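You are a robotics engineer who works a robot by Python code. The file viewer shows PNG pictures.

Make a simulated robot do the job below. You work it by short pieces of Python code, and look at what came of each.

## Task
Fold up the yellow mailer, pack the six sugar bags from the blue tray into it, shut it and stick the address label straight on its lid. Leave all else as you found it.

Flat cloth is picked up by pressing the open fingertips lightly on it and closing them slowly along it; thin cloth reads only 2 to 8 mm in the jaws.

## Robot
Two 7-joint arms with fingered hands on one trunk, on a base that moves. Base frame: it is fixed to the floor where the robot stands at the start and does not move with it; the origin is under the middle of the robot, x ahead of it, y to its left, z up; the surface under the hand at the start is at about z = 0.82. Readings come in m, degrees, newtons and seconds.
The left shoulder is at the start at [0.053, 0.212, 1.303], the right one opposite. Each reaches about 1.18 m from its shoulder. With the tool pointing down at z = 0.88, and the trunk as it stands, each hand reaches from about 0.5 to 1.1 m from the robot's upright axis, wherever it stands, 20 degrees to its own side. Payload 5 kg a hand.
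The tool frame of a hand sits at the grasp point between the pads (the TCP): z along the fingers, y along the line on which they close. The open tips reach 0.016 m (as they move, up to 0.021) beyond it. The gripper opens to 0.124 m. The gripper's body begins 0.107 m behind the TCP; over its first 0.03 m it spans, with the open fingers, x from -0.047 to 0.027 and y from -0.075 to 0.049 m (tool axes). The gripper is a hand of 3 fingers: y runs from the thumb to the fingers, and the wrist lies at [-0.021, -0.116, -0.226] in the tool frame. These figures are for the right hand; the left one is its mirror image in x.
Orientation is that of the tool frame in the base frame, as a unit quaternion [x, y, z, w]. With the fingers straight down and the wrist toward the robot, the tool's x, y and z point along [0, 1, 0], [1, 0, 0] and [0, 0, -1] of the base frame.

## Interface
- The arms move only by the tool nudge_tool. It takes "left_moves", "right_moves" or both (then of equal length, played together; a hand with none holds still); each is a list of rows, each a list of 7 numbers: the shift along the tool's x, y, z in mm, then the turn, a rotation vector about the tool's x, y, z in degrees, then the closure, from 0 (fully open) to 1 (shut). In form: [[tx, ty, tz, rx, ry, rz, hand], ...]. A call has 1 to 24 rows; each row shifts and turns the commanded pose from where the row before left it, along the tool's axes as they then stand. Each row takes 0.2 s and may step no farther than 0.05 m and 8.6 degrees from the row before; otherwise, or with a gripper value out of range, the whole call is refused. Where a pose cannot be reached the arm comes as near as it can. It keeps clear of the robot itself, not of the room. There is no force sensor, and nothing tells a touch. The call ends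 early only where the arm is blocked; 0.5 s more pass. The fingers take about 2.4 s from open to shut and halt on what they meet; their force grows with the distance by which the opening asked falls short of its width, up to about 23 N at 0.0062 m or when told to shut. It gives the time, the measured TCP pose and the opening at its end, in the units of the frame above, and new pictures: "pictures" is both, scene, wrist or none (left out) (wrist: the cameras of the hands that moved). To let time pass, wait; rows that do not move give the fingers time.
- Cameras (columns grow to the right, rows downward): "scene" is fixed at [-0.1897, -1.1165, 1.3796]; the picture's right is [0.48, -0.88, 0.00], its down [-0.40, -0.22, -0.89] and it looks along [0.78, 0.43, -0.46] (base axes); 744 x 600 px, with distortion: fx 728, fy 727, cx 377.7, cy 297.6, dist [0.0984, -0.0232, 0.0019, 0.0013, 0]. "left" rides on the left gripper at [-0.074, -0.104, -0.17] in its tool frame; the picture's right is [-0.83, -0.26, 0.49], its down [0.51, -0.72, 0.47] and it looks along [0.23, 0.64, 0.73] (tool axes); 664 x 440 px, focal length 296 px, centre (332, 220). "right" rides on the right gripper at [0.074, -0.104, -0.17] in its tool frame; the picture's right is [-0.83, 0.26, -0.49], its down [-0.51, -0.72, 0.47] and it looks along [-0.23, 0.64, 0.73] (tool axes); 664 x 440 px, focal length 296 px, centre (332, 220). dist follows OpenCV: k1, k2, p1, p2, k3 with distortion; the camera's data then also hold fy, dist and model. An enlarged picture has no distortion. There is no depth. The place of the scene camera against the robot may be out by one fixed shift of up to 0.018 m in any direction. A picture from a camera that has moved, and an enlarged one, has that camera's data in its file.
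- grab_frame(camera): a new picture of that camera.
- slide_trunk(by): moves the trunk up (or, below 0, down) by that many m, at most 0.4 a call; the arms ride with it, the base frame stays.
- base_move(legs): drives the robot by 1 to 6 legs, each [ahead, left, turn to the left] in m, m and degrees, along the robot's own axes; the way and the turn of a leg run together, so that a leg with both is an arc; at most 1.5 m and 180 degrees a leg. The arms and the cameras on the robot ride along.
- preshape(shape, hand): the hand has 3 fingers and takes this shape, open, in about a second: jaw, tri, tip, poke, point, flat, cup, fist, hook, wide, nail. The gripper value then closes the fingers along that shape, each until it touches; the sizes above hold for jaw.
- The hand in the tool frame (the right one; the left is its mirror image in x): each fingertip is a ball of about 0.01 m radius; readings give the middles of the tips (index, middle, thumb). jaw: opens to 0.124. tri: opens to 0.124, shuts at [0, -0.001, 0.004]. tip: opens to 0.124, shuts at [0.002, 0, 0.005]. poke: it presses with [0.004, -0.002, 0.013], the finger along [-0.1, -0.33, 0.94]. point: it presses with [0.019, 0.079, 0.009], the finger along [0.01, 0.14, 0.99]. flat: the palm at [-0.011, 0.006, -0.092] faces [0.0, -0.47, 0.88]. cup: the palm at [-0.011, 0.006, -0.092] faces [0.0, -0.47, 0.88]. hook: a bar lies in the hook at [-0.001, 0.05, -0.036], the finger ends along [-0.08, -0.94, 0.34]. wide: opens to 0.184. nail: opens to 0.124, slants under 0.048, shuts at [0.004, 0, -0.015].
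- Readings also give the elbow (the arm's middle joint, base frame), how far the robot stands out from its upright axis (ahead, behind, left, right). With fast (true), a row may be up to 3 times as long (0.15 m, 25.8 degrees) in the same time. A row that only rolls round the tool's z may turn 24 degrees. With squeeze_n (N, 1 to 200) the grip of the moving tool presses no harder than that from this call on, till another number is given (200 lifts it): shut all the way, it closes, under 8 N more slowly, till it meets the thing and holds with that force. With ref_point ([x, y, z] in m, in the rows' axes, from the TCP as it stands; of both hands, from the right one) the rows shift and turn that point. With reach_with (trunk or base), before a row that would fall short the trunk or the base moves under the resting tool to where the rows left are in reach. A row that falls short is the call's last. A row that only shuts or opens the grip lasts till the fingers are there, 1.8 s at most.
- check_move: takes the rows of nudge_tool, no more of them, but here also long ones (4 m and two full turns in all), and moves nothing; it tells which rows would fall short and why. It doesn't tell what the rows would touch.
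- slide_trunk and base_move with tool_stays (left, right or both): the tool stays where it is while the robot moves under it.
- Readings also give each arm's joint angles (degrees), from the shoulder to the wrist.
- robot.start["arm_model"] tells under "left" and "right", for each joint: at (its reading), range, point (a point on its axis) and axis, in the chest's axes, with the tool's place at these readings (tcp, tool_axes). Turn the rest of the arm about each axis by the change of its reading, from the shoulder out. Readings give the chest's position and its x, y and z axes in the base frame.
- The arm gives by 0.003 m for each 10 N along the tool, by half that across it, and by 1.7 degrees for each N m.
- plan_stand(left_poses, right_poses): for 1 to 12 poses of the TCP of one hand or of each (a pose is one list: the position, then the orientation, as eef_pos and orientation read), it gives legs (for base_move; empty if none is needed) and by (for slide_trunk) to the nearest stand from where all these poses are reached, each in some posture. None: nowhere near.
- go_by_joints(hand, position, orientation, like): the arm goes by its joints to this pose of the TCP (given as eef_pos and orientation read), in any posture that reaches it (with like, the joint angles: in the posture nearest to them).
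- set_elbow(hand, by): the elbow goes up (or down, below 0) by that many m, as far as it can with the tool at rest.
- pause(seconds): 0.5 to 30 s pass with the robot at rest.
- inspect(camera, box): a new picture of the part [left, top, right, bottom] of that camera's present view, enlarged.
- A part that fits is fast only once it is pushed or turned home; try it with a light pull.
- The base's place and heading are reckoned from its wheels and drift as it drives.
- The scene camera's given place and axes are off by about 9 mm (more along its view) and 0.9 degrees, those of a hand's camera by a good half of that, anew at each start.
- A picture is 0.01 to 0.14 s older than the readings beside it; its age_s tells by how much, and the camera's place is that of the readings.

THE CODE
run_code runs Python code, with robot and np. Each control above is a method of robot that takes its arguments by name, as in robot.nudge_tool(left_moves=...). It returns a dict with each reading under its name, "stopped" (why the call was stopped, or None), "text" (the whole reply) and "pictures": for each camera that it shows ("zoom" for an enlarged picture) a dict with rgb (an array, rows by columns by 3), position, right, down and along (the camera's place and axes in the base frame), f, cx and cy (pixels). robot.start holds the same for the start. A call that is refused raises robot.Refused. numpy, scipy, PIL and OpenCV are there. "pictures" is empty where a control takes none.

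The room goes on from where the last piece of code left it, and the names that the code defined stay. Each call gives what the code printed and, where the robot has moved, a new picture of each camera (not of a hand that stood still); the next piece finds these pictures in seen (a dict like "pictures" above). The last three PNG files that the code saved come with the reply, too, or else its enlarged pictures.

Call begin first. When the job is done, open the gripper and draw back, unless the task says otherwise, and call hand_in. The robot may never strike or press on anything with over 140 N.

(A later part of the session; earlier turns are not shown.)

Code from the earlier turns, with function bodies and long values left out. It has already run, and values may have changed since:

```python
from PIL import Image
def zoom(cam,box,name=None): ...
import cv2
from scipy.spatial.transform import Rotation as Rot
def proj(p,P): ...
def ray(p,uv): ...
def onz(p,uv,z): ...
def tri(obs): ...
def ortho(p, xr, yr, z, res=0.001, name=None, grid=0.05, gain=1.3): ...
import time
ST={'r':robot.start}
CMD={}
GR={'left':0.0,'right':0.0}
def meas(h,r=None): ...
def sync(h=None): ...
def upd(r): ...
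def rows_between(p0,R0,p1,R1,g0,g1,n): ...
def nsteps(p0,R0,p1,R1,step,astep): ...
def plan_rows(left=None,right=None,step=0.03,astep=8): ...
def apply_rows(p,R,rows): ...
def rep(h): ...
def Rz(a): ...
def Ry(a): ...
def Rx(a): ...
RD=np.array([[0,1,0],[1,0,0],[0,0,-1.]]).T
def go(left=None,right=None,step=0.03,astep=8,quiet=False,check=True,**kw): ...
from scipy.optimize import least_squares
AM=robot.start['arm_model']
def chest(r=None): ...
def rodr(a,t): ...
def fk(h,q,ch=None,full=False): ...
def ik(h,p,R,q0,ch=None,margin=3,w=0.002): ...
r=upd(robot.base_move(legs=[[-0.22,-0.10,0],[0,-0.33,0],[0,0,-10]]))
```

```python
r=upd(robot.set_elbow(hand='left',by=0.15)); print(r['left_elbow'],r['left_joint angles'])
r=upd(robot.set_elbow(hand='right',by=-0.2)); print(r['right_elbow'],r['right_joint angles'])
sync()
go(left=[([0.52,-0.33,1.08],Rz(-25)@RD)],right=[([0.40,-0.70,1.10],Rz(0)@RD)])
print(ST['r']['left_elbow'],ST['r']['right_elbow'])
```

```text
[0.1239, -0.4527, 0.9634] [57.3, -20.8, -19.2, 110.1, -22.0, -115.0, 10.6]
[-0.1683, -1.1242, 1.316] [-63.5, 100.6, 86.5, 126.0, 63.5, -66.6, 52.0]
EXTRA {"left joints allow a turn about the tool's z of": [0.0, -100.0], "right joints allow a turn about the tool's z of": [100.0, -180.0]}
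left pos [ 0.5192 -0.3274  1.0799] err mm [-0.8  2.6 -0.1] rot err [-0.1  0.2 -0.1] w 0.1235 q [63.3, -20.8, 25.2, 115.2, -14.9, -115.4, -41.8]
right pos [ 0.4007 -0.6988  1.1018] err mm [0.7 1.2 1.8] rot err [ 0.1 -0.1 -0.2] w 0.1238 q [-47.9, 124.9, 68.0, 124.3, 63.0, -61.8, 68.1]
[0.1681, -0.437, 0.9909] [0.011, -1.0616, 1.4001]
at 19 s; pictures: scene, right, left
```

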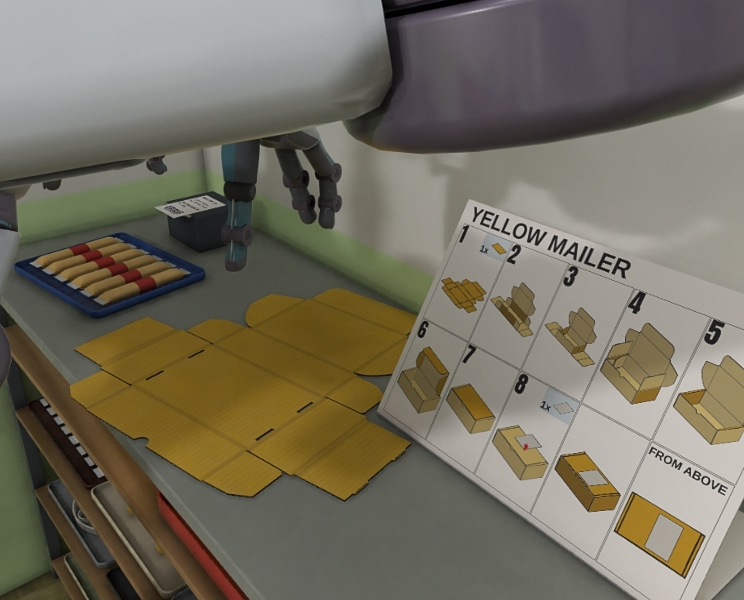

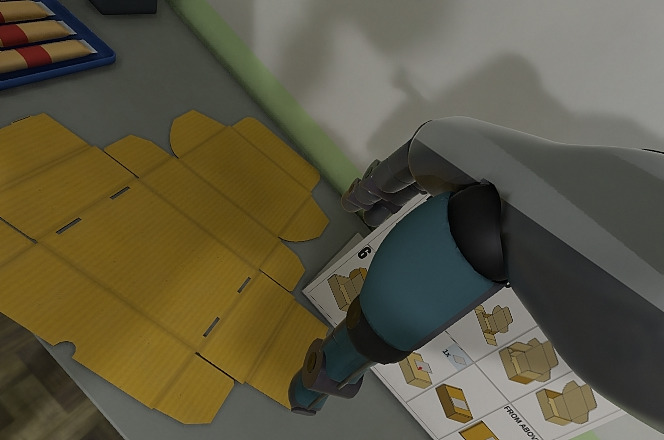

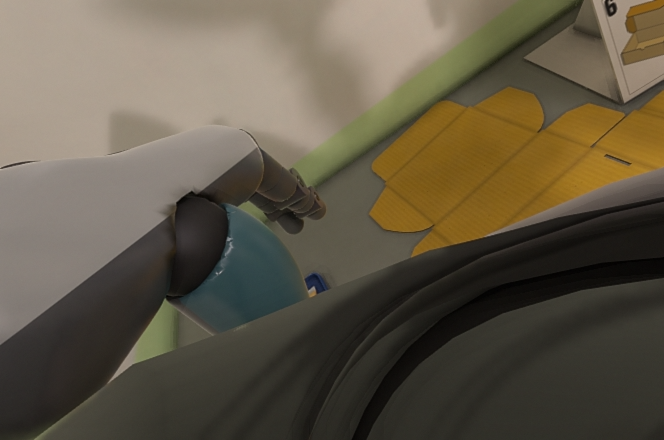

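```python
rng=np.random.default_rng(0)
def family(h,p,R,n=40,ch=None):
    lo,hi=np.array(AM[h]['range']).T; out=[]
    for i in range(n):
        q,e=ik(h,np.array(p),R,rng.uniform(lo,hi),ch,w=0.0005)
        if e<0.05:
            P,T,pts,ax=fk(h,q,ch,True); out.append((q,pts[3],min((q-lo).min(),(hi-q).min())))
    return out
for h,p,R in [('left',[0.50,-0.40,1.0],Rz(-30)@RD),('right',[0.42,-0.68,1.0],Rz(10)@RD)]:
    F=family(h,p,R,60)
    F.sort(key=lambda x:x[0][1])
    for q,e,m in F: print(h,np.round(q),np.round(e,2),round(m))
```

```text
left [  51.  -20.   15.  115.   -7. -108.  -35.] [ 0.1  -0.43  0.93] 3
left [  50.  -14.   10.  115.   -1. -109.  -28.] [ 0.1  -0.38  0.91] 6
left [  48.    1.   -1.  115.   14. -107.  -11.] [ 0.12 -0.26  0.89] 8
left [  50.   15.  -11.  115.   25. -102.    3.] [ 0.14 -0.16  0.91] 13
left [ 52.  24. -19. 115.  33. -97.  13.] [ 0.16 -0.09  0.94] 18
left [ 58.  35. -29. 115.  40. -90.  22.] [ 0.18 -0.02  1.  ] 25
left [ 59.  36. -31. 115.  41. -89.  24.] [ 0.18 -0.01  1.01] 26
left [ 144.   40. -144.  115. -124.   31. -104.] [ 0.25 -0.    1.49] 3
left [ 63.  41. -38. 115.  44. -85.  28.] [0.19 0.01 1.04] 29
left [ 65.  43. -41. 115.  45. -83.  30.] [0.2  0.03 1.06] 29
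left [  65.   43.  -41.  115. -135.   83. -150.] [0.2  0.03 1.06] 22
left [ 129.   50. -123.  115.   58.  -45.   62.] [0.25 0.06 1.39] 24
left [  77.   50.  -58.  115. -130.   74. -142.] [0.21 0.06 1.13] 29
left [ 78.  50. -59. 115.  51. -73.  39.] [0.22 0.07 1.14] 29
left [ 126.   51. -118.  115. -122.   47. -120.] [0.25 0.06 1.37] 29
left [ 125.   51. -117.  115. -122.   48. -121.] [0.25 0.06 1.36] 29
left [ 82.  52. -64. 115.  52. -71.  41.] [0.22 0.07 1.16] 29
left [  83.   52.  -65.  115. -128.   70. -139.] [0.22 0.07 1.17] 29
left [ 121.   52. -113.  115. -122.   50. -122.] [0.25 0.07 1.35] 29
left [ 87.  53. -70. 115.  53. -68.  43.] [0.22 0.08 1.19] 29
left [ 94.  54. -80. 115.  54. -64.  46.] [0.23 0.08 1.22] 29
left [  96.   54.  -82.  115. -125.   63. -133.] [0.23 0.08 1.23] 29
left [101.  55. -88. 115.  55. -61.  49.] [0.23 0.08 1.25] 29
left [-63. 127.  73. 115.  57. -52.  56.] [0.24 0.07 1.32] 3
left [-45. 133.  49. 115.  58. -40.  67.] [0.25 0.04 1.43] 14
left [ -42.  135.   45.  115. -122.   38. -111.] [0.25 0.03 1.44] 12
left [ -37.  139.   38.  115. -124.   33. -106.] [0.25 0.01 1.48] 8
left [-35. 141.  35. 115.  55. -31.  77.] [ 0.25 -0.01  1.49] 6
left [-33. 143.  32. 115.  54. -28.  80.] [ 0.25 -0.02  1.51] 4
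left [-33. 144.  31. 115.  54. -28.  81.] [ 0.25 -0.03  1.51] 3
left [-33. 144.  31. 115.  54. -28.  81.] [ 0.25 -0.03  1.51] 3
left [-33. 144.  31. 115.  54. -28.  81.] [ 0.25 -0.03  1.51] 3
right [  48.  -20.   12.  120.   -6. -110.  -33.] [ 0.06 -0.53  0.92] 3
right [  48.  -20.   12.  120.   -6. -110.  -33.] [ 0.06 -0.53  0.92] 3
right [  48.   16.  -13.  120.   26. -103.    7.] [ 0.01 -0.81  0.91] 12
right [ 52.  28. -23. 120.  34. -97.  18.] [ 0.01 -0.9   0.95] 18
right [  55.   33.  -28.  120. -142.   93. -157.] [ 0.01 -0.93  0.98] 15
right [ 56.  34. -29. 120.  39. -92.  24.] [ 0.01 -0.94  0.99] 23
right [  57.   36.  -31.  120. -140.   91. -154.] [ 0.01 -0.95  1.  ] 18
right [ 58.  37. -33. 120.  41. -90.  27.] [ 0.01 -0.96  1.01] 24
right [ 60.  39. -36. 120.  42. -88.  30.] [ 0.01 -0.97  1.02] 24
right [  61.   41.  -38.  120. -137.   87. -149.] [ 0.01 -0.98  1.03] 23
right [ 62.  41. -39. 120.  43. -86.  32.] [ 0.01 -0.99  1.04] 24
right [ 136.   46. -132.  120. -126.   42. -108.] [ 0.06 -1.02  1.43] 15
right [ 69.  47. -49. 120.  47. -80.  37.] [ 0.01 -1.02  1.09] 24
right [ 70.  47. -50. 120.  47. -79.  38.] [ 0.01 -1.02  1.1 ] 24
right [ 134.   48. -129.  120. -125.   44. -110.] [ 0.06 -1.03  1.42] 18
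right [ 131.   49. -125.  120.   55.  -46.   68.] [ 0.05 -1.04  1.4 ] 22
right [ 130.   50. -123.  120.   55.  -47.   67.] [ 0.05 -1.04  1.39] 24
right [ 78.  51. -60. 120.  49. -75.  42.] [ 0.01 -1.04  1.14] 24
right [ 124.   52. -116.  120. -125.   50. -117.] [ 0.05 -1.05  1.36] 24
right [ 81.  52. -64. 120.  50. -73.  44.] [ 0.02 -1.05  1.16] 24
right [  83.   52.  -66.  120. -130.   72. -135.] [ 0.02 -1.05  1.16] 24
right [ 121.   53. -112.  120. -125.   52. -118.] [ 0.04 -1.05  1.34] 24
right [ 121.   53. -112.  120.   55.  -52.   62.] [ 0.04 -1.05  1.34] 24
right [ 112.   54. -102.  120. -126.   57. -123.] [ 0.04 -1.06  1.3 ] 24
right [ 93.  54. -79. 120.  52. -66.  50.] [ 0.02 -1.06  1.22] 24
right [ 102.   55.  -89.  120. -127.   62. -127.] [ 0.03 -1.06  1.26] 24
right [102.  55. -90. 120.  53. -62.  53.] [ 0.03 -1.06  1.26] 24
right [-41. 135.  45. 120.  54. -40.  74.] [ 0.06 -1.02  1.45] 12
right [-41. 135.  45. 120.  54. -40.  74.] [ 0.06 -1.02  1.45] 12
right [ -36.  140.   38.  120. -128.   35. -100.] [ 0.07 -0.99  1.48] 7
right [-34. 142.  34. 120.  51. -32.  83.] [ 0.08 -0.98  1.5 ] 5
right [-34. 142.  34. 120.  50. -32.  84.] [ 0.08 -0.98  1.5 ] 5
right [ -32.  144.   32.  120. -131.   30.  -93.] [ 0.08 -0.97  1.52] 3
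right [ -32.  144.   32.  120. -131.   30.  -93.] [ 0.08 -0.97  1.52] 3
right [ -32.  144.   32.  120. -131.   30.  -93.] [ 0.08 -0.97  1.52] 3
right [ -32.  144.   32.  120. -131.   30.  -93.] [ 0.08 -0.97  1.52] 3
at 19 s; pictures: none, as the robot has not moved
```

```python
QN=np.array([65,43,-41,115,45,-83,30.])
def jpath(h,q1):
    q0=np.array(ST['r'][h+'_joint angles'])
    for t in np.linspace(0,1,7):
        P,T,pts,ax=fk(h,q0+(q1-q0)*t,None,True); print(np.round(P,2),np.round(pts[3],2),np.round(pts[5],2))
for h,p,R in [('left',[0.50,-0.33,1.12],Rz(-30)@RD),('right',[0.38,-0.70,1.15],Rz(10)@RD)]:
    q,e=ik(h,np.array(p),R,np.array([85,52,-66,115,50,-72,40.])); print(h,np.round(q),e); jpath(h,q)
```

```text
left [ 90.  59. -59. 117.  66. -75.  35.] 0.00021451123093109303
[ 0.52 -0.33  1.08] [ 0.17 -0.44  0.99] [ 0.42 -0.26  1.3 ]
[ 0.58 -0.34  1.21] [ 0.23 -0.35  1.  ] [ 0.41 -0.28  1.4 ]
[ 0.59 -0.38  1.3 ] [ 0.27 -0.25  1.03] [ 0.39 -0.31  1.45]
[ 0.58 -0.42  1.32] [ 0.29 -0.15  1.08] [ 0.38 -0.34  1.47]
[ 0.56 -0.44  1.28] [ 0.28 -0.06  1.13] [ 0.38 -0.35  1.44]
[ 0.54 -0.4   1.2 ] [0.25 0.04 1.18] [ 0.4  -0.32  1.4 ]
[ 0.5  -0.33  1.12] [0.2  0.12 1.22] [ 0.41 -0.25  1.35]
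right [ 93.  56. -59. 125.  65. -82.  44.] 0.0001852973878196299
[ 0.4 -0.7  1.1] [ 0.01 -1.06  1.4 ] [ 0.28 -0.72  1.32]
[ 0.37 -0.88  1.15] [-0.11 -1.1   1.44] [ 0.24 -0.84  1.37]
[ 0.31 -0.99  1.16] [-0.21 -1.11  1.4 ] [ 0.19 -0.93  1.38]
[ 0.28 -1.    1.13] [-0.25 -1.12  1.31] [ 0.16 -0.97  1.35]
[ 0.3  -0.94  1.1 ] [-0.21 -1.12  1.23] [ 0.18 -0.95  1.32]
[ 0.35 -0.82  1.11] [-0.11 -1.1   1.19] [ 0.23 -0.86  1.33]
[ 0.38 -0.7   1.15] [ 0.01 -1.07  1.23] [ 0.27 -0.74  1.38]
at 19 s; pictures: none, as the robot has not moved
```

```python
go(right=[([0.38,-0.66,1.22],None)])
def quat(R): return [float(x) for x in Rot.from_matrix(R).as_quat()]
def gj(h,p,R,like):
    q,e=ik(h,np.array(p),R,np.array(like,float)); assert e<0.05,(q,e)
    r=upd(robot.go_by_joints(hand=h,position=[float(x) for x in p],orientation=quat(R),like=[float(x) for x in q]))
    CMD[h]=(np.array(p,float),R); rep(h); print('elbow',r[h+'_elbow']); return r
gj('left',[0.50,-0.30,1.12],Rz(-30)@RD,[85,52,-66,115,50,-72,40.])
gj('right',[0.38,-0.66,1.22],Rz(10)@RD,[85,52,-66,115,50,-72,40.])
```

```text
EXTRA {"right joints allow a turn about the tool's z of": [80.0, -160.0]}
right pos [ 0.381  -0.661   1.2207] err mm [ 1.  -1.   0.7] rot err [ 0.2 -0.2 -0.1] w 0.1238 q [-36.8, 128.0, 73.1, 124.9, 77.0, -69.0, 66.9]
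left pos [ 0.4991 -0.3004  1.1191] err mm [-0.9 -0.4 -0.9] rot err [-0.1 -0.1  0. ] w 0.1235 q [87.3, 61.9, -55.3, 117.3, 67.3, -75.0, 31.1]
elbow [0.1773, 0.1325, 1.2193]
right pos [ 0.3791 -0.661   1.2205] err mm [-0.9 -1.   0.5] rot err [ 0.1  0.1 -0. ] w 0.1238 q [99.0, 49.3, -55.4, 123.8, 68.9, -91.2, 46.7]
elbow [0.0607, -1.0417, 1.2543]
at 35 s; pictures: scene, right, left
```

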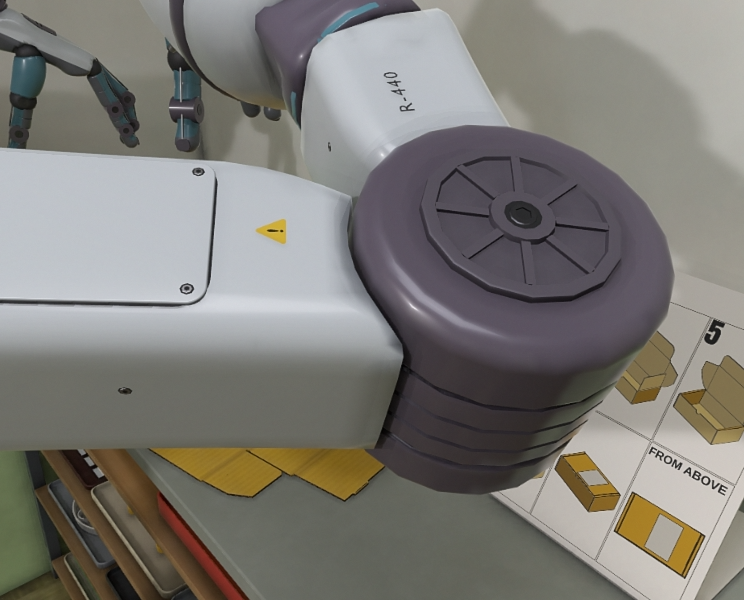

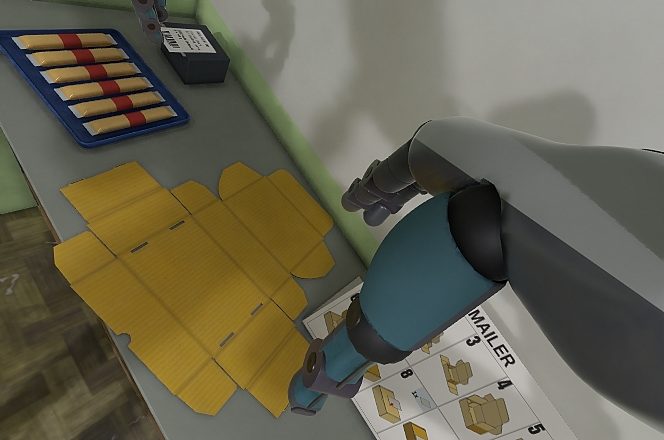

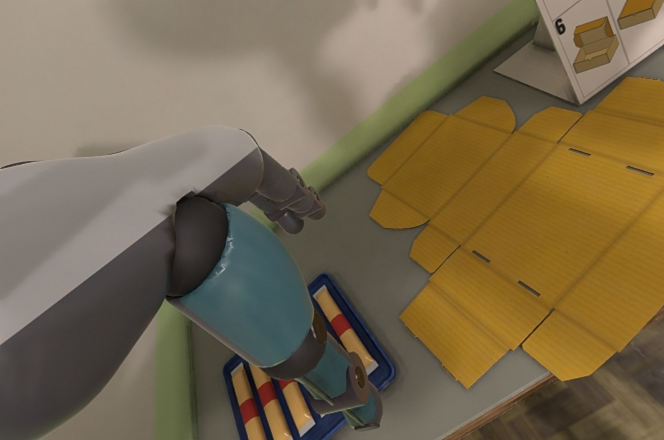

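```python
_std=set(robot.start.keys())
def go(left=None,right=None,step=0.03,astep=8,quiet=False,check=True,**kw):
    rows=plan_rows(left,right,step,astep)
    n=len(next(iter(rows.values())))
    for i in range(0,n,24):
        a={h+'_moves':rows[h][i:i+24] for h in rows}
        if check:
            c=robot.check_move(**a)
            if 'every row is in reach' not in c['text']:
                print(c['text']); raise RuntimeError('unreachable')
        r=upd(robot.nudge_tool(**a,**kw))
        for h in rows:
            CMD[h]=apply_rows(*CMD[h],rows[h][i:i+24]); GR[h]=rows[h][i:i+24][-1][6]
        extra=[k for k in r.keys() if k not in _std and 'allow a turn' not in k]
        if extra: print('EXTRA',{k:r[k] for k in extra})
        if r.get('stopped') or any('reach' in k or 'block' in k for k in extra):
            for h in rows: rep(h); sync(h)
            raise RuntimeError('stopped')
    if not quiet:
        for h in rows: rep(h)
    return r
def hires_raw(cam,k=3):
    W,H=(744,600) if cam=='scene' else (664,440)
    tiles=[]
    for j in range(k):
        for i in range(k):
            b=[int(max(0,W*i/k-6)),int(max(0,H*j/k-4)),int(min(W,W*(i+1)/k+6)),int(min(H,H*(j+1)/k+4))]
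            tiles.append(robot.inspect(camera=cam,box=b)['pictures']['zoom'])
    f0,cx0,cy0=(728.,377.7,297.6) if cam=='scene' else (295.6,332.,220.)
    f=f0*k;cx=cx0*k;cy=cy0*k
    out=np.zeros((H*k,W*k,3),np.float32); wt=np.zeros((H*k,W*k),np.float32)
    for t in tiles:
        s=f/t['f']; M=np.array([[s,0,cx-s*t['cx']+0.5*s-0.5],[0,s,cy-s*t['cy']+0.5*s-0.5]])
        m=np.ones(t['rgb'].shape[:2],np.float32); m[:2]=0;m[-2:]=0;m[:,:2]=0;m[:,-2:]=0
        mm=cv2.warpAffine(m,M,(W*k,H*k)); out+=cv2.warpAffine(t['rgb'],M,(W*k,H*k),flags=cv2.INTER_CUBIC).astype(np.float32)*mm[...,None]; wt+=mm
    p={kk:tiles[0][kk] for kk in('position','right','down','along')}
    p.update(rgb=np.clip(out/np.maximum(wt,1e-3)[...,None],0,255).astype(np.uint8),f=f,cx=cx,cy=cy,cam=cam)
    return p
VIEWS=[]
t0=time.time()
for p,R in [([0.38,-0.66,1.15],Rz(10)@RD),([0.36,-0.68,1.0],Rz(0)@RD),([0.42,-0.60,1.0],Rz(-25)@RD),([0.40,-0.66,1.05],Rz(45)@Ry(15)@RD),([0.30,-0.62,1.0],Rz(-10)@Ry(-20)@RD),([0.42,-0.62,1.1],Rz(-10)@Ry(20)@Rx(20)@RD),([0.30,-0.70,1.05],Rz(0)@Rx(-20)@RD)]:
    try:
        go(right=[(p,R)]); upd(robot.pause(seconds=0.5)); VIEWS.append(hires_raw('right',3))
    except RuntimeError as e: print(e)
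print(time.time()-t0,len(VIEWS))
Image.fromarray(np.vstack([np.hstack([cv2.resize(v['rgb'],(498,330),interpolation=cv2.INTER_AREA) for v in VIEWS[i:i+3]]) for i in (0,3)])).save('a.png')
```

```text
right pos [ 0.3809 -0.6603  1.1501] err mm [ 0.9 -0.3  0.1] rot err [ 0.1  0.1 -0. ] w 0.1238 q [92.7, 51.1, -58.2, 126.0, 62.6, -86.1, 47.4]
right pos [ 0.36   -0.6787  0.9997] err mm [ 0.   1.3 -0.3] rot err [-0.2 -0.1 -0. ] w 0.1238 q [79.8, 55.0, -65.2, 129.5, 43.9, -80.4, 59.1]
right pos [ 0.4199 -0.5976  1.0008] err mm [-0.1  2.4  0.8] rot err [-0.1  0.1 -0.1] w 0.1238 q [82.6, 35.3, -67.6, 120.5, 33.9, -104.3, 83.0]
right pos [ 0.3984 -0.6593  1.0497] err mm [-1.6  0.7 -0.3] rot err [-0.1 -0.2  0.1] w 0.1238 q [89.5, 45.5, -63.3, 110.6, 77.6, -83.4, 4.8]
right hand would fall short: row 9 (row 9: joint 4 at its end (1 is at the shoulder); short by 0.011 m and 5.0 degrees; the last pose is in reach with the trunk moved by 0.05 m; with reach_with the robot looks for a place from which the rows are in reach)
right fingertips at the last pose, as now bent (base frame): [[0.369, -0.623, 1.021], [0.366, -0.648, 1.02], [0.234, -0.608, 0.974]]
unreachable
right pos [ 0.4193 -0.6183  1.1002] err mm [-0.7  1.7  0.2] rot err [ 0.1 -0.1 -0.2] w 0.1238 q [88.6, 44.5, -58.2, 112.3, 72.6, -87.1, 70.2]
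right pos [ 0.2993 -0.6985  1.0498] err mm [-0.7  1.5 -0.2] rot err [ 0.1 -0.2 -0.2] w 0.1238 q [92.2, 53.1, -75.4, 139.3, 40.4, -101.7, 60.0]
43.09011459350586 6
at 48 s; pictures: scene, right, a.png
```

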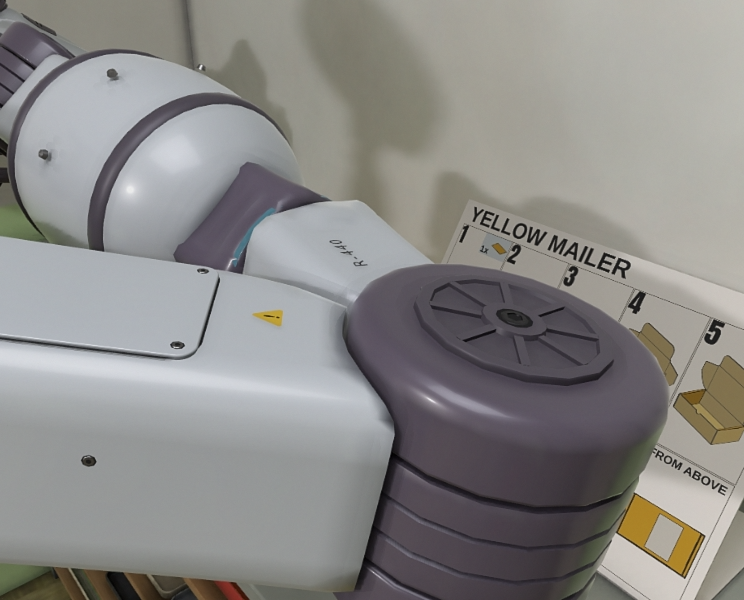

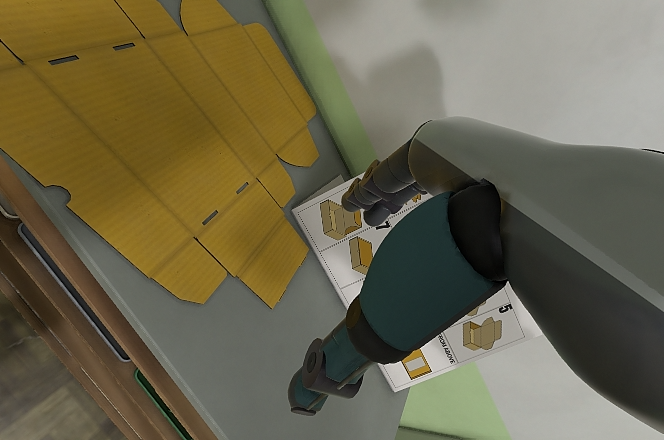

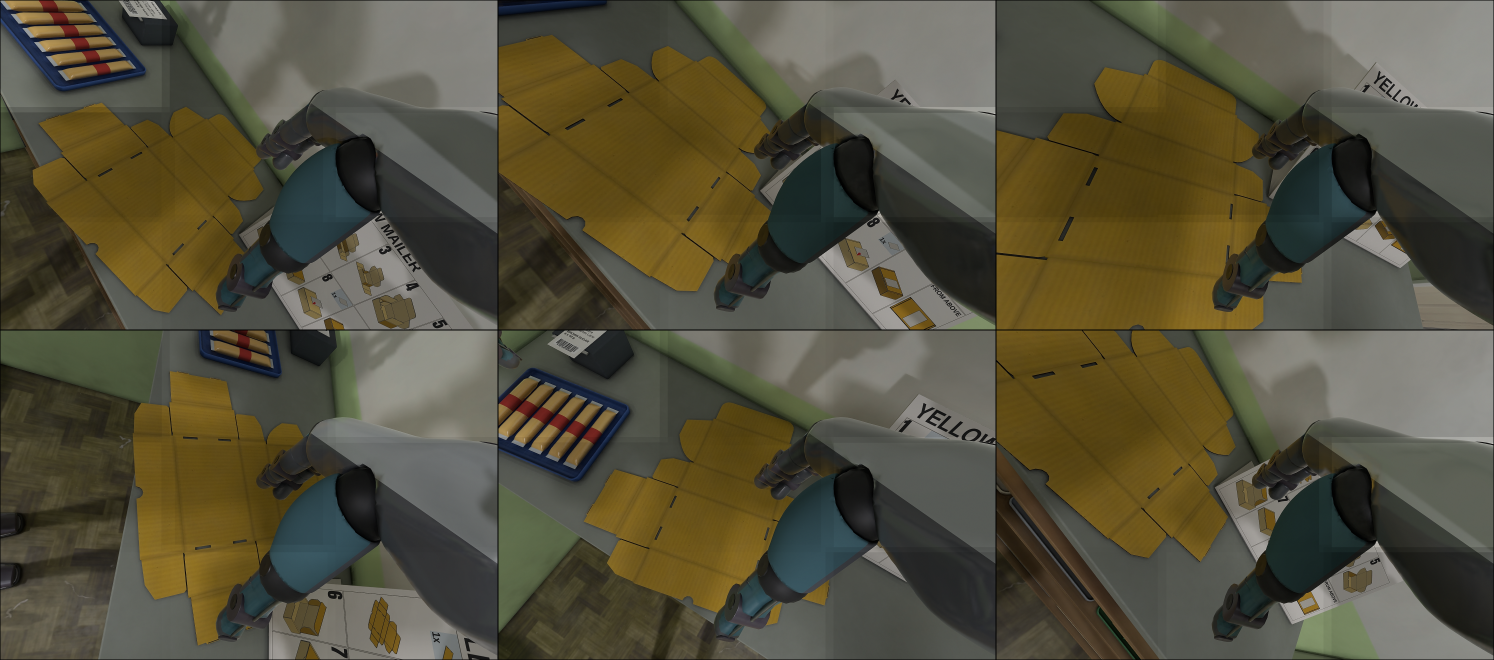

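```python
print(onz(VIEWS[3],(30,195*4),0),onz(VIEWS[3],(30,245*4),0))
go(right=[([0.33,-0.74,1.12],Rz(10)@RD)])
for p,R in [([0.48,-0.36,1.15],Rz(-30)@RD),([0.46,-0.38,1.0],Rz(-20)@RD),([0.48,-0.45,1.0],Rz(0)@RD),([0.46,-0.40,1.05],Rz(-65)@Ry(15)@RD),([0.42,-0.40,1.0],Rz(-10)@Ry(-15)@RD),([0.46,-0.44,1.1],Rz(-10)@Ry(20)@Rx(-20)@RD),([0.44,-0.36,1.05],Rz(-20)@Rx(20)@RD),([0.62,-0.22,1.08],Rz(0)@RD)]:
    try:
        go(left=[(p,R)]); upd(robot.pause(seconds=0.5)); VIEWS.append(hires_raw('left',3))
    except RuntimeError as e: print(e)
print(len(VIEWS))
Image.fromarray(np.vstack([np.hstack([cv2.resize(v['rgb'],(498,330),interpolation=cv2.INTER_AREA) for v in VIEWS[i:i+3]]) for i in (6,9)])).save('a.png')
```

```text
[-0.145 -0.317  0.   ] [-0.17   -0.5163  0.    ]
right pos [ 0.3296 -0.7409  1.121 ] err mm [-0.4 -0.9  1. ] rot err [ 0.   0.  -0.2] w 0.1238 q [91.8, 66.7, -62.1, 131.1, 66.4, -75.1, 43.0]
left pos [ 0.4809 -0.3603  1.1494] err mm [ 0.9 -0.3 -0.6] rot err [ 0.1 -0.1 -0.2] w 0.1235 q [91.2, 55.6, -56.4, 119.1, 65.5, -81.1, 37.6]
left pos [ 0.4602 -0.379   1.0018] err mm [0.2 1.  1.8] rot err [ 0.1 -0.1  0. ] w 0.1235 q [79.8, 54.3, -63.1, 123.3, 45.7, -77.8, 54.1]
left pos [ 0.4791 -0.4499  0.9997] err mm [-0.9  0.1 -0.3] rot err [0.1 0.2 0.2] w 0.1235 q [82.1, 40.2, -65.4, 117.6, 36.1, -96.0, 74.3]
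left pos [ 0.4608 -0.4012  1.0513] err mm [ 0.8 -1.2  1.3] rot err [-0.2  0.1 -0.3] w 0.1235 q [89.7, 46.9, -62.7, 108.2, 79.1, -83.0, 1.3]
left pos [ 0.4202 -0.3996  1.0011] err mm [0.2 0.4 1.1] rot err [ 0.  -0.  -0.1] w 0.1235 q [70.8, 52.2, -62.8, 135.0, 19.2, -85.8, 71.3]
left pos [ 0.4594 -0.4391  1.0985] err mm [-0.6  0.9 -1.5] rot err [-0.3  0.1 -0.3] w 0.1235 q [82.8, 44.0, -49.4, 111.3, 71.0, -91.5, 65.5]
left pos [ 0.4405 -0.3607  1.0495] err mm [ 0.5 -0.7 -0.5] rot err [-0.2 -0.2 -0.1] w 0.1235 q [86.7, 49.4, -67.0, 128.5, 38.1, -98.9, 49.9]
left pos [ 0.6203 -0.2205  1.0792] err mm [ 0.3 -0.5 -0.8] rot err [-0.2  0.1  0. ] w 0.1235 q [85.5, 57.1, -55.3, 102.2, 51.5, -80.2, 48.4]
14
at 67 s; pictures: scene, right, left, a.png
```

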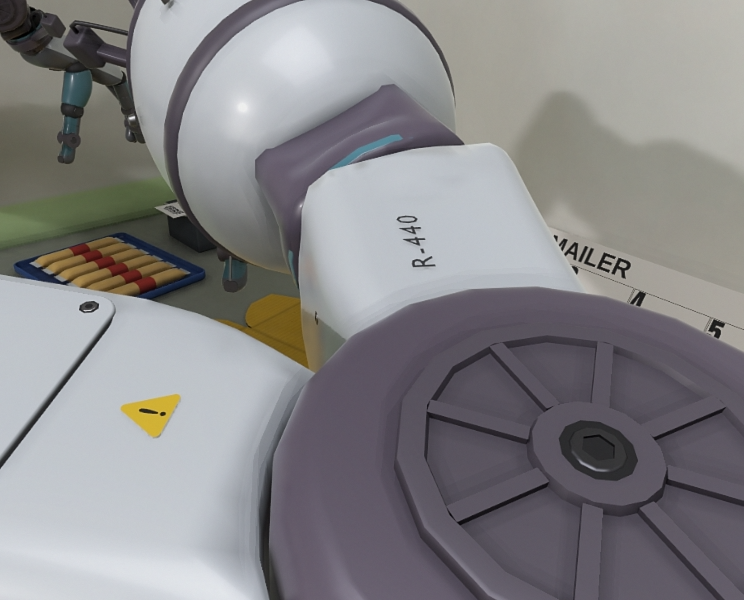

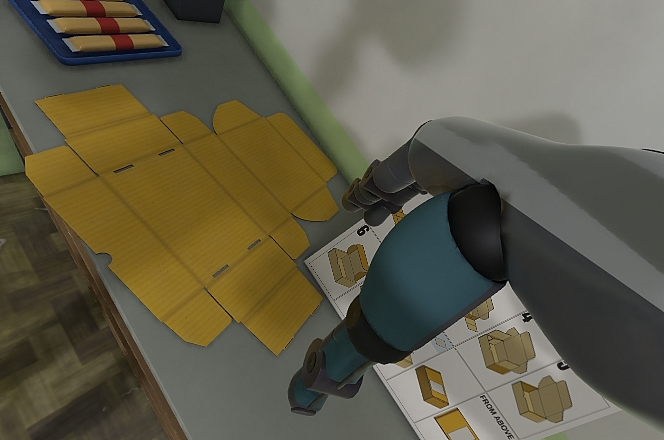

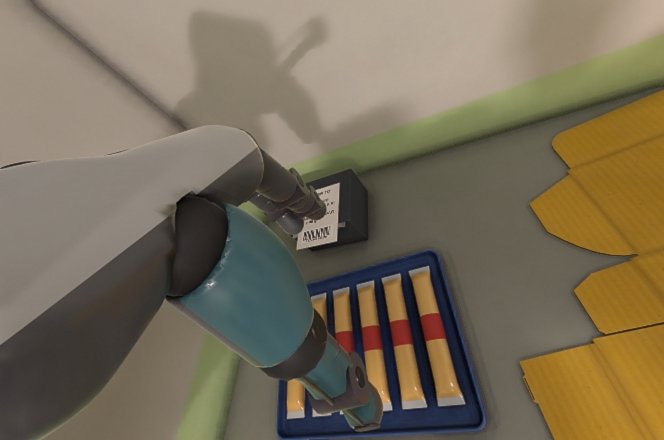

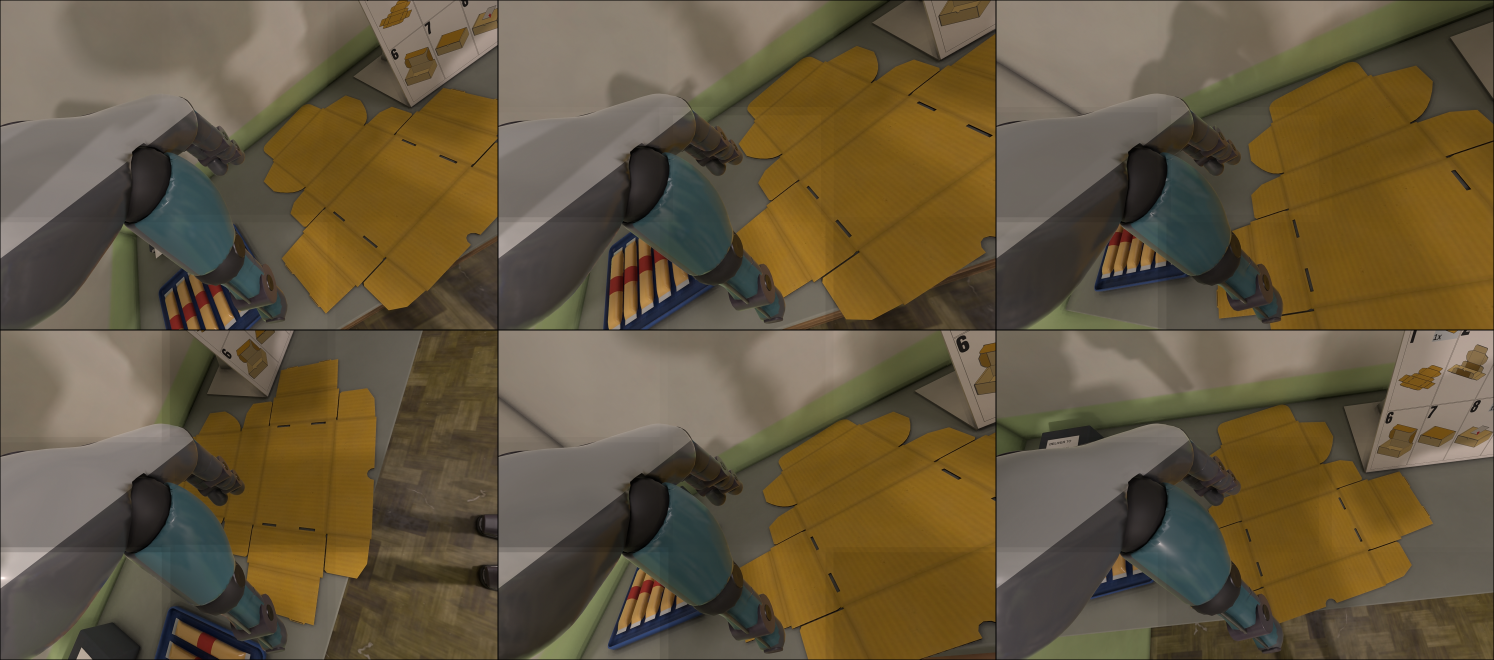

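```python
from scipy.spatial import cKDTree
from scipy import ndimage as ndi
CAL={'left':np.zeros(6),'right':np.zeros(6),'scene':np.zeros(6)}
def cal(p,cam=None,c=None):
    cam=cam or p['cam']; c=CAL[cam] if c is None else c
    R=np.stack([p['right'],p['down'],p['along']],1); U,_,Vt=np.linalg.svd(R); R=U@Vt
    R2=R@Rot.from_rotvec(np.radians(c[3:])).as_matrix()
    q=dict(p); q.update(position=p['position']+R@c[:3]/1000,right=R2[:,0],down=R2[:,1],along=R2[:,2],cam=cam); return q
def yel(rgb):
    f=cv2.GaussianBlur(rgb,(0,0),0.8).astype(np.float32)+1
    return (f[...,0]-f[...,2])/(f[...,0]+f[...,2]+20)
def onz_many(p,uv,z):
    x=(uv[:,0]-p['cx'])/p['f'];y=(uv[:,1]-p['cy'])/p['f']
    d=x[:,None]*p['right']+y[:,None]*p['down']+p['along']
    return p['position']+d*((z-p['position'][2])/d[:,2])[:,None]
ims=[]
for i in (0,3,6,9):
    ims.append(ortho(VIEWS[i],(0.25,0.85),(-0.9,-0.2),0.823,0.001))
Image.fromarray(np.vstack([np.hstack(ims[:2]),np.hstack(ims[2:])])).save('a.png')
Image.fromarray(np.hstack([cv2.resize((np.clip(yel(VIEWS[i]['rgb']),0,1)*255).astype(np.uint8),(664,440)) for i in (0,6)])).save('b.png')
```

```text
at 67 s; pictures: a.png, b.png
```

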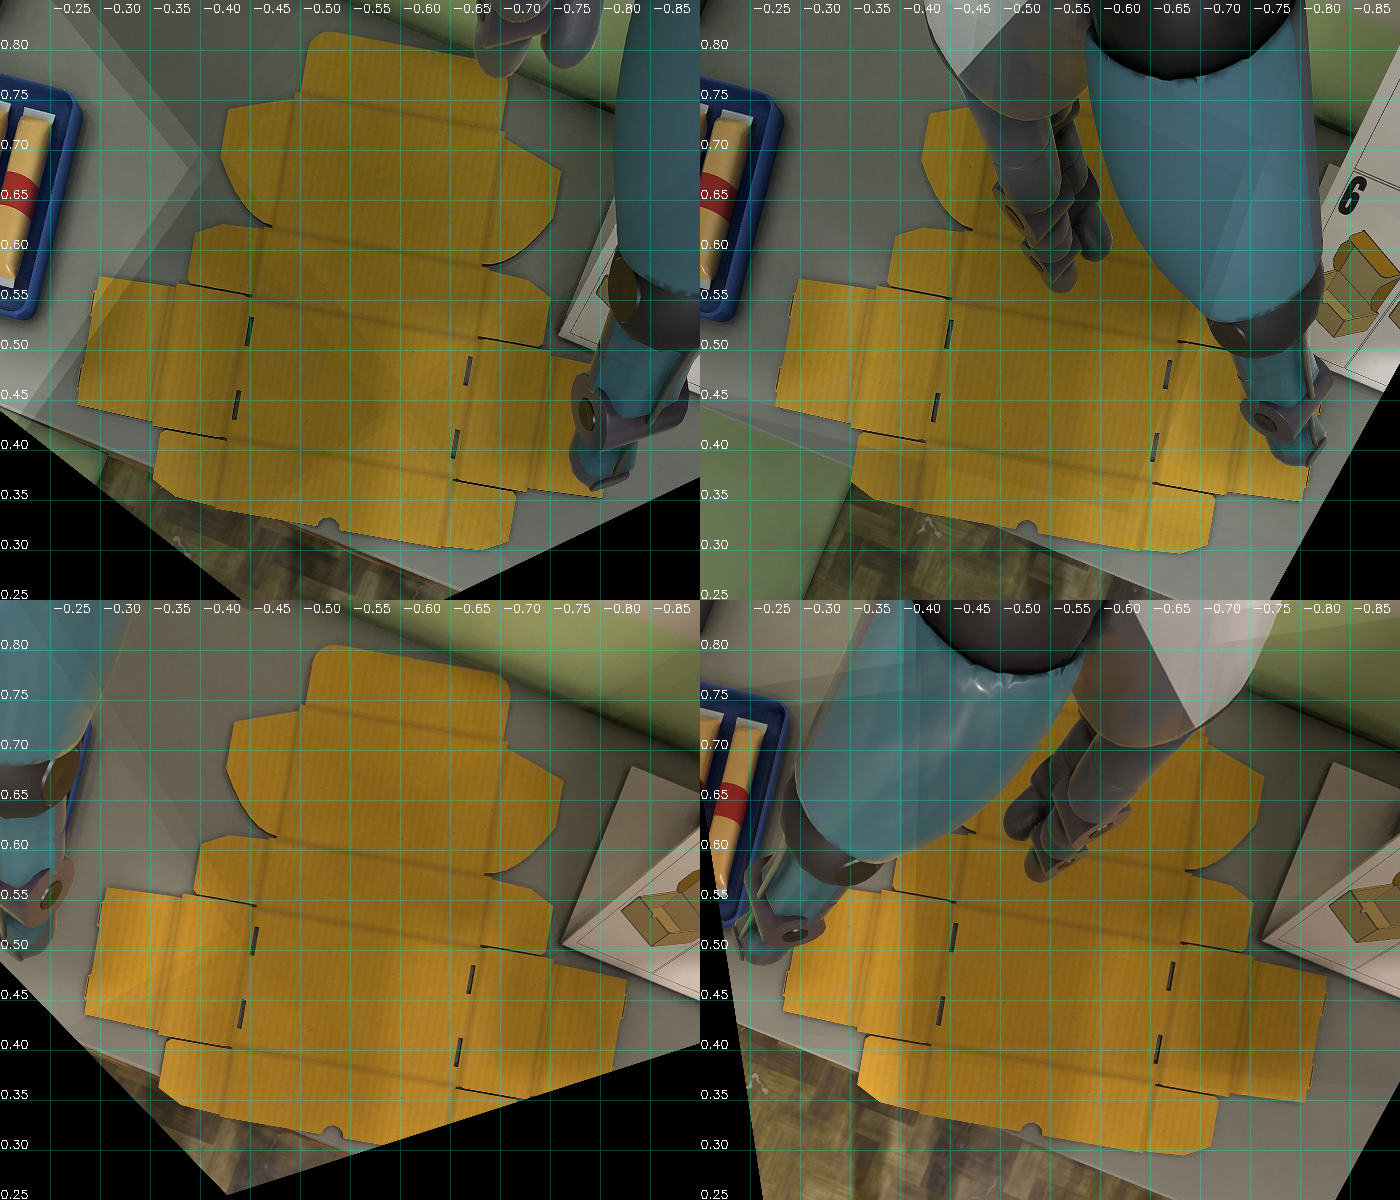

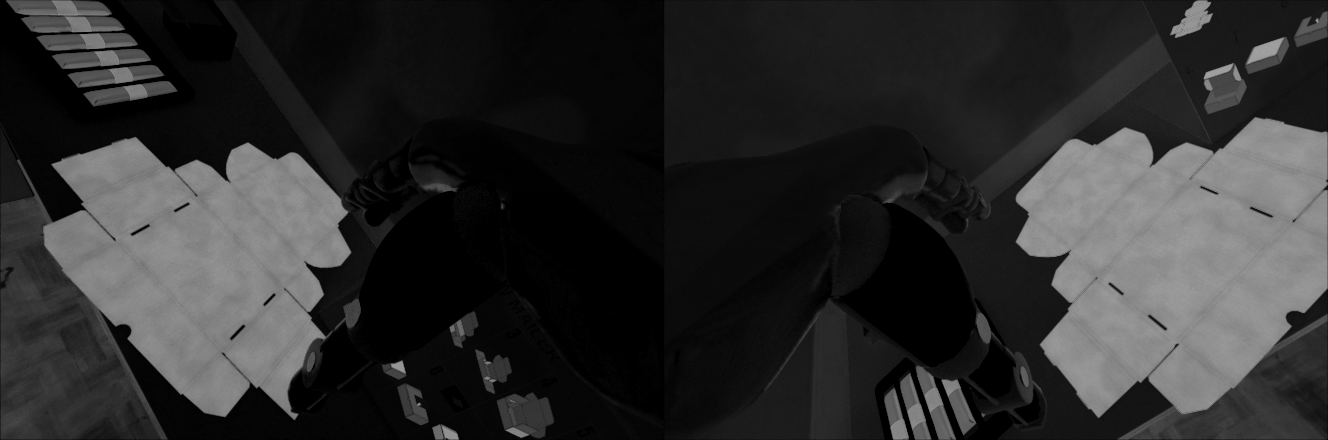

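```python
for v in VIEWS:
    f=v['rgb'].astype(np.float32)
    v['Y']=np.clip((yel(v['rgb'])-0.3)/0.25,0,1).astype(np.float32)
def handmask(cam,k):
    m=np.zeros((440,664),np.uint8)
    poly=np.array([(338,200),(372,155),(420,112),(664,140),(664,440),(600,440),(500,305),(410,365),(360,403),(320,420),(283,410),(290,365),(340,315),(370,250),(372,232)])
    if cam=='left': poly=np.c_[664-poly[:,0],poly[:,1]]
    cv2.fillPoly(m,[poly.astype(np.int32)],1); m=cv2.dilate(m,np.ones((7,7),np.uint8)); m[:2]=1;m[-2:]=1;m[:,:2]=1;m[:,-2:]=1
    return cv2.resize(m,None,fx=k,fy=k,interpolation=cv2.INTER_NEAREST).astype(np.float32)
HM={c:handmask(c,3) for c in('left','right')}
def patch(v,X,half,res=0.0003):
    n=int(half/res); g=np.arange(-n,n+1)*res
    Y_,X_=np.meshgrid(X[1]-g,X[0]-g); P=np.stack([X_,Y_,np.full_like(X_,X[2])],-1)
    uv=(proj(cal(v),P)-0.5).astype(np.float32)
    return cv2.remap(v['Y'],uv[...,0],uv[...,1],cv2.INTER_LINEAR),cv2.remap(HM[v['cam']],uv[...,0],uv[...,1],cv2.INTER_NEAREST,borderValue=1)
px=[(107,887),(85,1015),(255,940),(241,1013),(472,979),(458,1051),(333,1033),(160,985+100),(234,722),(303,707),(563,780),(507,745),(626,981),(553,906),(200,846),(320,650),(505,680),(194,892),(166,1038),(230,835),(275,836),(486,874)]
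PTS=[np.array([0.85-(y-600)*0.001,-0.2-x*0.001,0.823]) for x,y in px]
REF=[6]*len(PTS)
for x,y in [(1304-700,1101),(1211-700,1147),(1217-700,1098)]:
    PTS.append(np.array([0.85-(y-600)*0.001,-0.2-x*0.001,0.823])); REF.append(9)
REFUV=[proj(cal(VIEWS[r_]),X) for X,r_ in zip(PTS,REF)]
def match(search):
    obs=[]
    for j,X in enumerate(PTS):
        vr=VIEWS[REF[j]]; Xr=onz(cal(vr),REFUV[j],X[2])
        half=0.02 if 2<=j<=5 else 0.014
        T,m=patch(vr,Xr,half)
        if m.max()>0: continue
        for i,v in enumerate(VIEWS):
            if i==REF[j]: obs.append((i,j,REFUV[j])); continue
            S,m=patch(v,X,half+search)
            c=cv2.matchTemplate(S,T,cv2.TM_CCOEFF_NORMED); a,b=np.unravel_index(c.argmax(),c.shape)
            if c.max()<0.8 or m[a:a+T.shape[0],b:b+T.shape[1]].max()>0 or min(a,b)==0 or max(a,b)==c.shape[0]-1: continue
            n0=(c.shape[0]-1)/2
            obs.append((i,j,proj(cal(v),X-np.array([(a-n0)*0.0003,(b-n0)*0.0003,0]))))
    return obs
def bundle(obs):
    global PTS
    def f(x):
        cs={'left':x[:6],'right':x[6:12]}; P=x[12:].reshape(-1,3); out=[]
        V=[cal(v,c=cs[v['cam']]) for v in VIEWS]
        for i,j,uv in obs:
            out.append((proj(V[i],P[j])-uv)*np.linalg.norm(P[j]-V[i]['position'])/V[i]['f']*1000)
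        return np.r_[np.concatenate(out),x[:12]/np.array([6,6,6,.6,.6,.6]*2)*0.5,(P-np.array(PTS)).ravel()*5]
    s=least_squares(f,np.r_[CAL['left'],CAL['right'],np.ravel(PTS)],loss='soft_l1',f_scale=0.7,x_scale=np.r_[[1,1,1,.1,.1,.1]*2,[.001]*(3*len(PTS))])
    CAL['left']=s.x[:6];CAL['right']=s.x[6:12];PTS=list(s.x[12:].reshape(-1,3))
    e=s.fun[:2*len(obs)].reshape(-1,2); print(len(obs),'med',np.median(np.linalg.norm(e,axis=1)),CAL['left'],CAL['right'])
    return e
for srch in (0.018,0.006,0.004):
    obs=match(srch); e=bundle(obs)
for j,X in enumerate(PTS): print(j,X,sum(o[1]==j for o in obs))
for i in range(len(VIEWS)): 
    ee=np.array([e[k] for k,o in enumerate(obs) if o[0]==i]); print(i,len(ee),ee.mean(0) if len(ee) else None)
```

```text
207 med 0.8556438775564741 [-0.0463  2.8897  7.4322  0.5844  0.1668 -0.1867] [-5.327   2.5176  3.3825 -0.5557  0.5426 -0.3914]
209 med 0.8068304518351191 [-0.1086  2.9149  7.3329  0.6123  0.1461 -0.2052] [-5.2469  1.7635  3.0433 -0.6193  0.5567 -0.4103]
211 med 0.8590950901276023 [ 0.0493  2.8783  7.2746  0.6147  0.1179 -0.1988] [-5.2592  1.7806  3.0459 -0.6206  0.5616 -0.4071]
0 [ 0.5658 -0.3127  0.8231] 7
1 [ 0.4399 -0.2899  0.8214] 6
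2 [ 0.5135 -0.459   0.8225] 13
3 [ 0.4414 -0.4446  0.8216] 12
4 [ 0.4745 -0.6747  0.8221] 10
5 [ 0.4032 -0.6603  0.8217] 7
6 [ 0.4278 -0.5513  0.7752] 1
7 [ 0.3704 -0.3637  0.8208] 6
8 [ 0.7303 -0.4388  0.8222] 9
9 [ 0.7457 -0.5077  0.8218] 11
10 [ 0.6725 -0.7662  0.8234] 8
11 [ 0.7073 -0.7107  0.8235] 10
12 [ 0.4725 -0.8286  0.8224] 4
13 [ 0.5467 -0.7553  0.8233] 9
14 [ 0.6068 -0.4047  0.8222] 11
15 [ 0.802  -0.5247  0.8225] 12
16 [ 0.772  -0.709   0.8237] 9
17 [ 0.5615 -0.3984  0.8218] 11
18 [ 0.4168 -0.3702  0.8212] 8
19 [ 0.6177 -0.4344  0.8224] 11
20 [ 0.6179 -0.4799  0.8208] 11
21 [ 0.5783 -0.688   0.8243] 11
22 [ 0.35   -0.8057  0.8232] 3
23 [ 0.3045 -0.713   0.8232] 6
24 [ 0.353  -0.7192  0.8225] 5
0 21 [0.1878 0.0004]
1 17 [-0.8791  1.5789]
2 14 [ 0.394  -0.6676]
3 13 [0.5059 0.2044]
4 13 [-1.504  -1.1909]
5 16 [0.5243 0.0766]
6 22 [0.7187 0.0158]
7 15 [-0.3661  0.4266]
8 13 [0.6395 0.7189]
9 14 [-0.1787 -1.1317]
10 16 [-0.739 -0.374]
11 13 [-2.5323  0.0523]
12 16 [0.3358 0.4715]
13 8 [ 0.2245 -1.0484]
at 67 s; pictures: none, as the robot has not moved
```

```python
c0=np.mean(PTS[2:6],0); dv=(PTS[2]+PTS[3]-PTS[4]-PTS[5])/2
yaw=np.degrees(np.arctan2(dv[1],dv[0]))-90
print(c0,yaw,np.linalg.norm(dv))
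BOX={'o':np.array([c0[0],c0[1],0.8195]),'yaw':yaw}
def B(u,v,z): return BOX['o']+Rz(BOX['yaw'])@np.array([u,v,z])/1000
def toB(P): return (np.asarray(P)-BOX['o'])@Rz(BOX['yaw'])*1000
def borth(vs,ur,vr,z,res=0.4,name=None,grid=20,gain=1.4,mask=True):
    us=np.arange(ur[1],ur[0],-res); vv=np.arange(vr[1],vr[0],-res)
    V,U=np.meshgrid(vv,us); P=BOX['o']+np.stack([U,V,np.full_like(U,z)],-1)@Rz(BOX['yaw']).T/1000
    acc=[]
    for v in vs:
        uv=(proj(cal(v),P)-0.5).astype(np.float32)
        im=cv2.remap(v['rgb'],uv[...,0],uv[...,1],cv2.INTER_CUBIC).astype(np.float32)
        if mask and len(vs)>1:
            m=cv2.remap(HM[v['cam']],uv[...,0],uv[...,1],cv2.INTER_NEAREST,borderValue=1); im[m>0]=np.nan
        acc.append(im)
    import warnings
    with warnings.catch_warnings():
        warnings.simplefilter('ignore'); im=np.nan_to_num(np.nanmedian(acc,0)) if len(acc)>1 else acc[0]
    im=np.clip(im*gain,0,255).astype(np.uint8)
    if grid:
        ov=im.copy()
        for x in np.arange(np.ceil(ur[0]/grid)*grid,ur[1],grid):
            r=int(round((ur[1]-x)/res)); cv2.line(ov,(0,r),(im.shape[1],r),(0,255,255),1)
            for a in(im,ov): cv2.putText(a,'%d'%x,(0,r-2),0,0.4,(255,255,255),1)
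        for y in np.arange(np.ceil(vr[0]/grid)*grid,vr[1],grid):
            c=int(round((vr[1]-y)/res)); cv2.line(ov,(c,0),(c,im.shape[0]),(0,255,255),1)
            for a in(im,ov): cv2.putText(a,'%d'%y,(c+2,12),0,0.4,(255,255,255),1)
        im=cv2.addWeighted(im,0.8,ov,0.2,0)
    if name: Image.fromarray(im).save(name)
    return im
borth([VIEWS[i] for i in(0,3,5,6,9,12)],(-170,380),(-300,300),3,0.4,'a.png')
borth([VIEWS[7]],(-100,120),(60,290),3,0.2,'b.png',grid=10)
borth([VIEWS[i] for i in(0,3,4,5,6,9,11,13)],(-300,500),(-500,600),0,0.8,'c.png',grid=50)
```

```text
[ 0.4582 -0.5596  0.822 ] -10.14149762348491 0.2191087020057333
at 67 s; pictures: a.png, b.png, c.png
```

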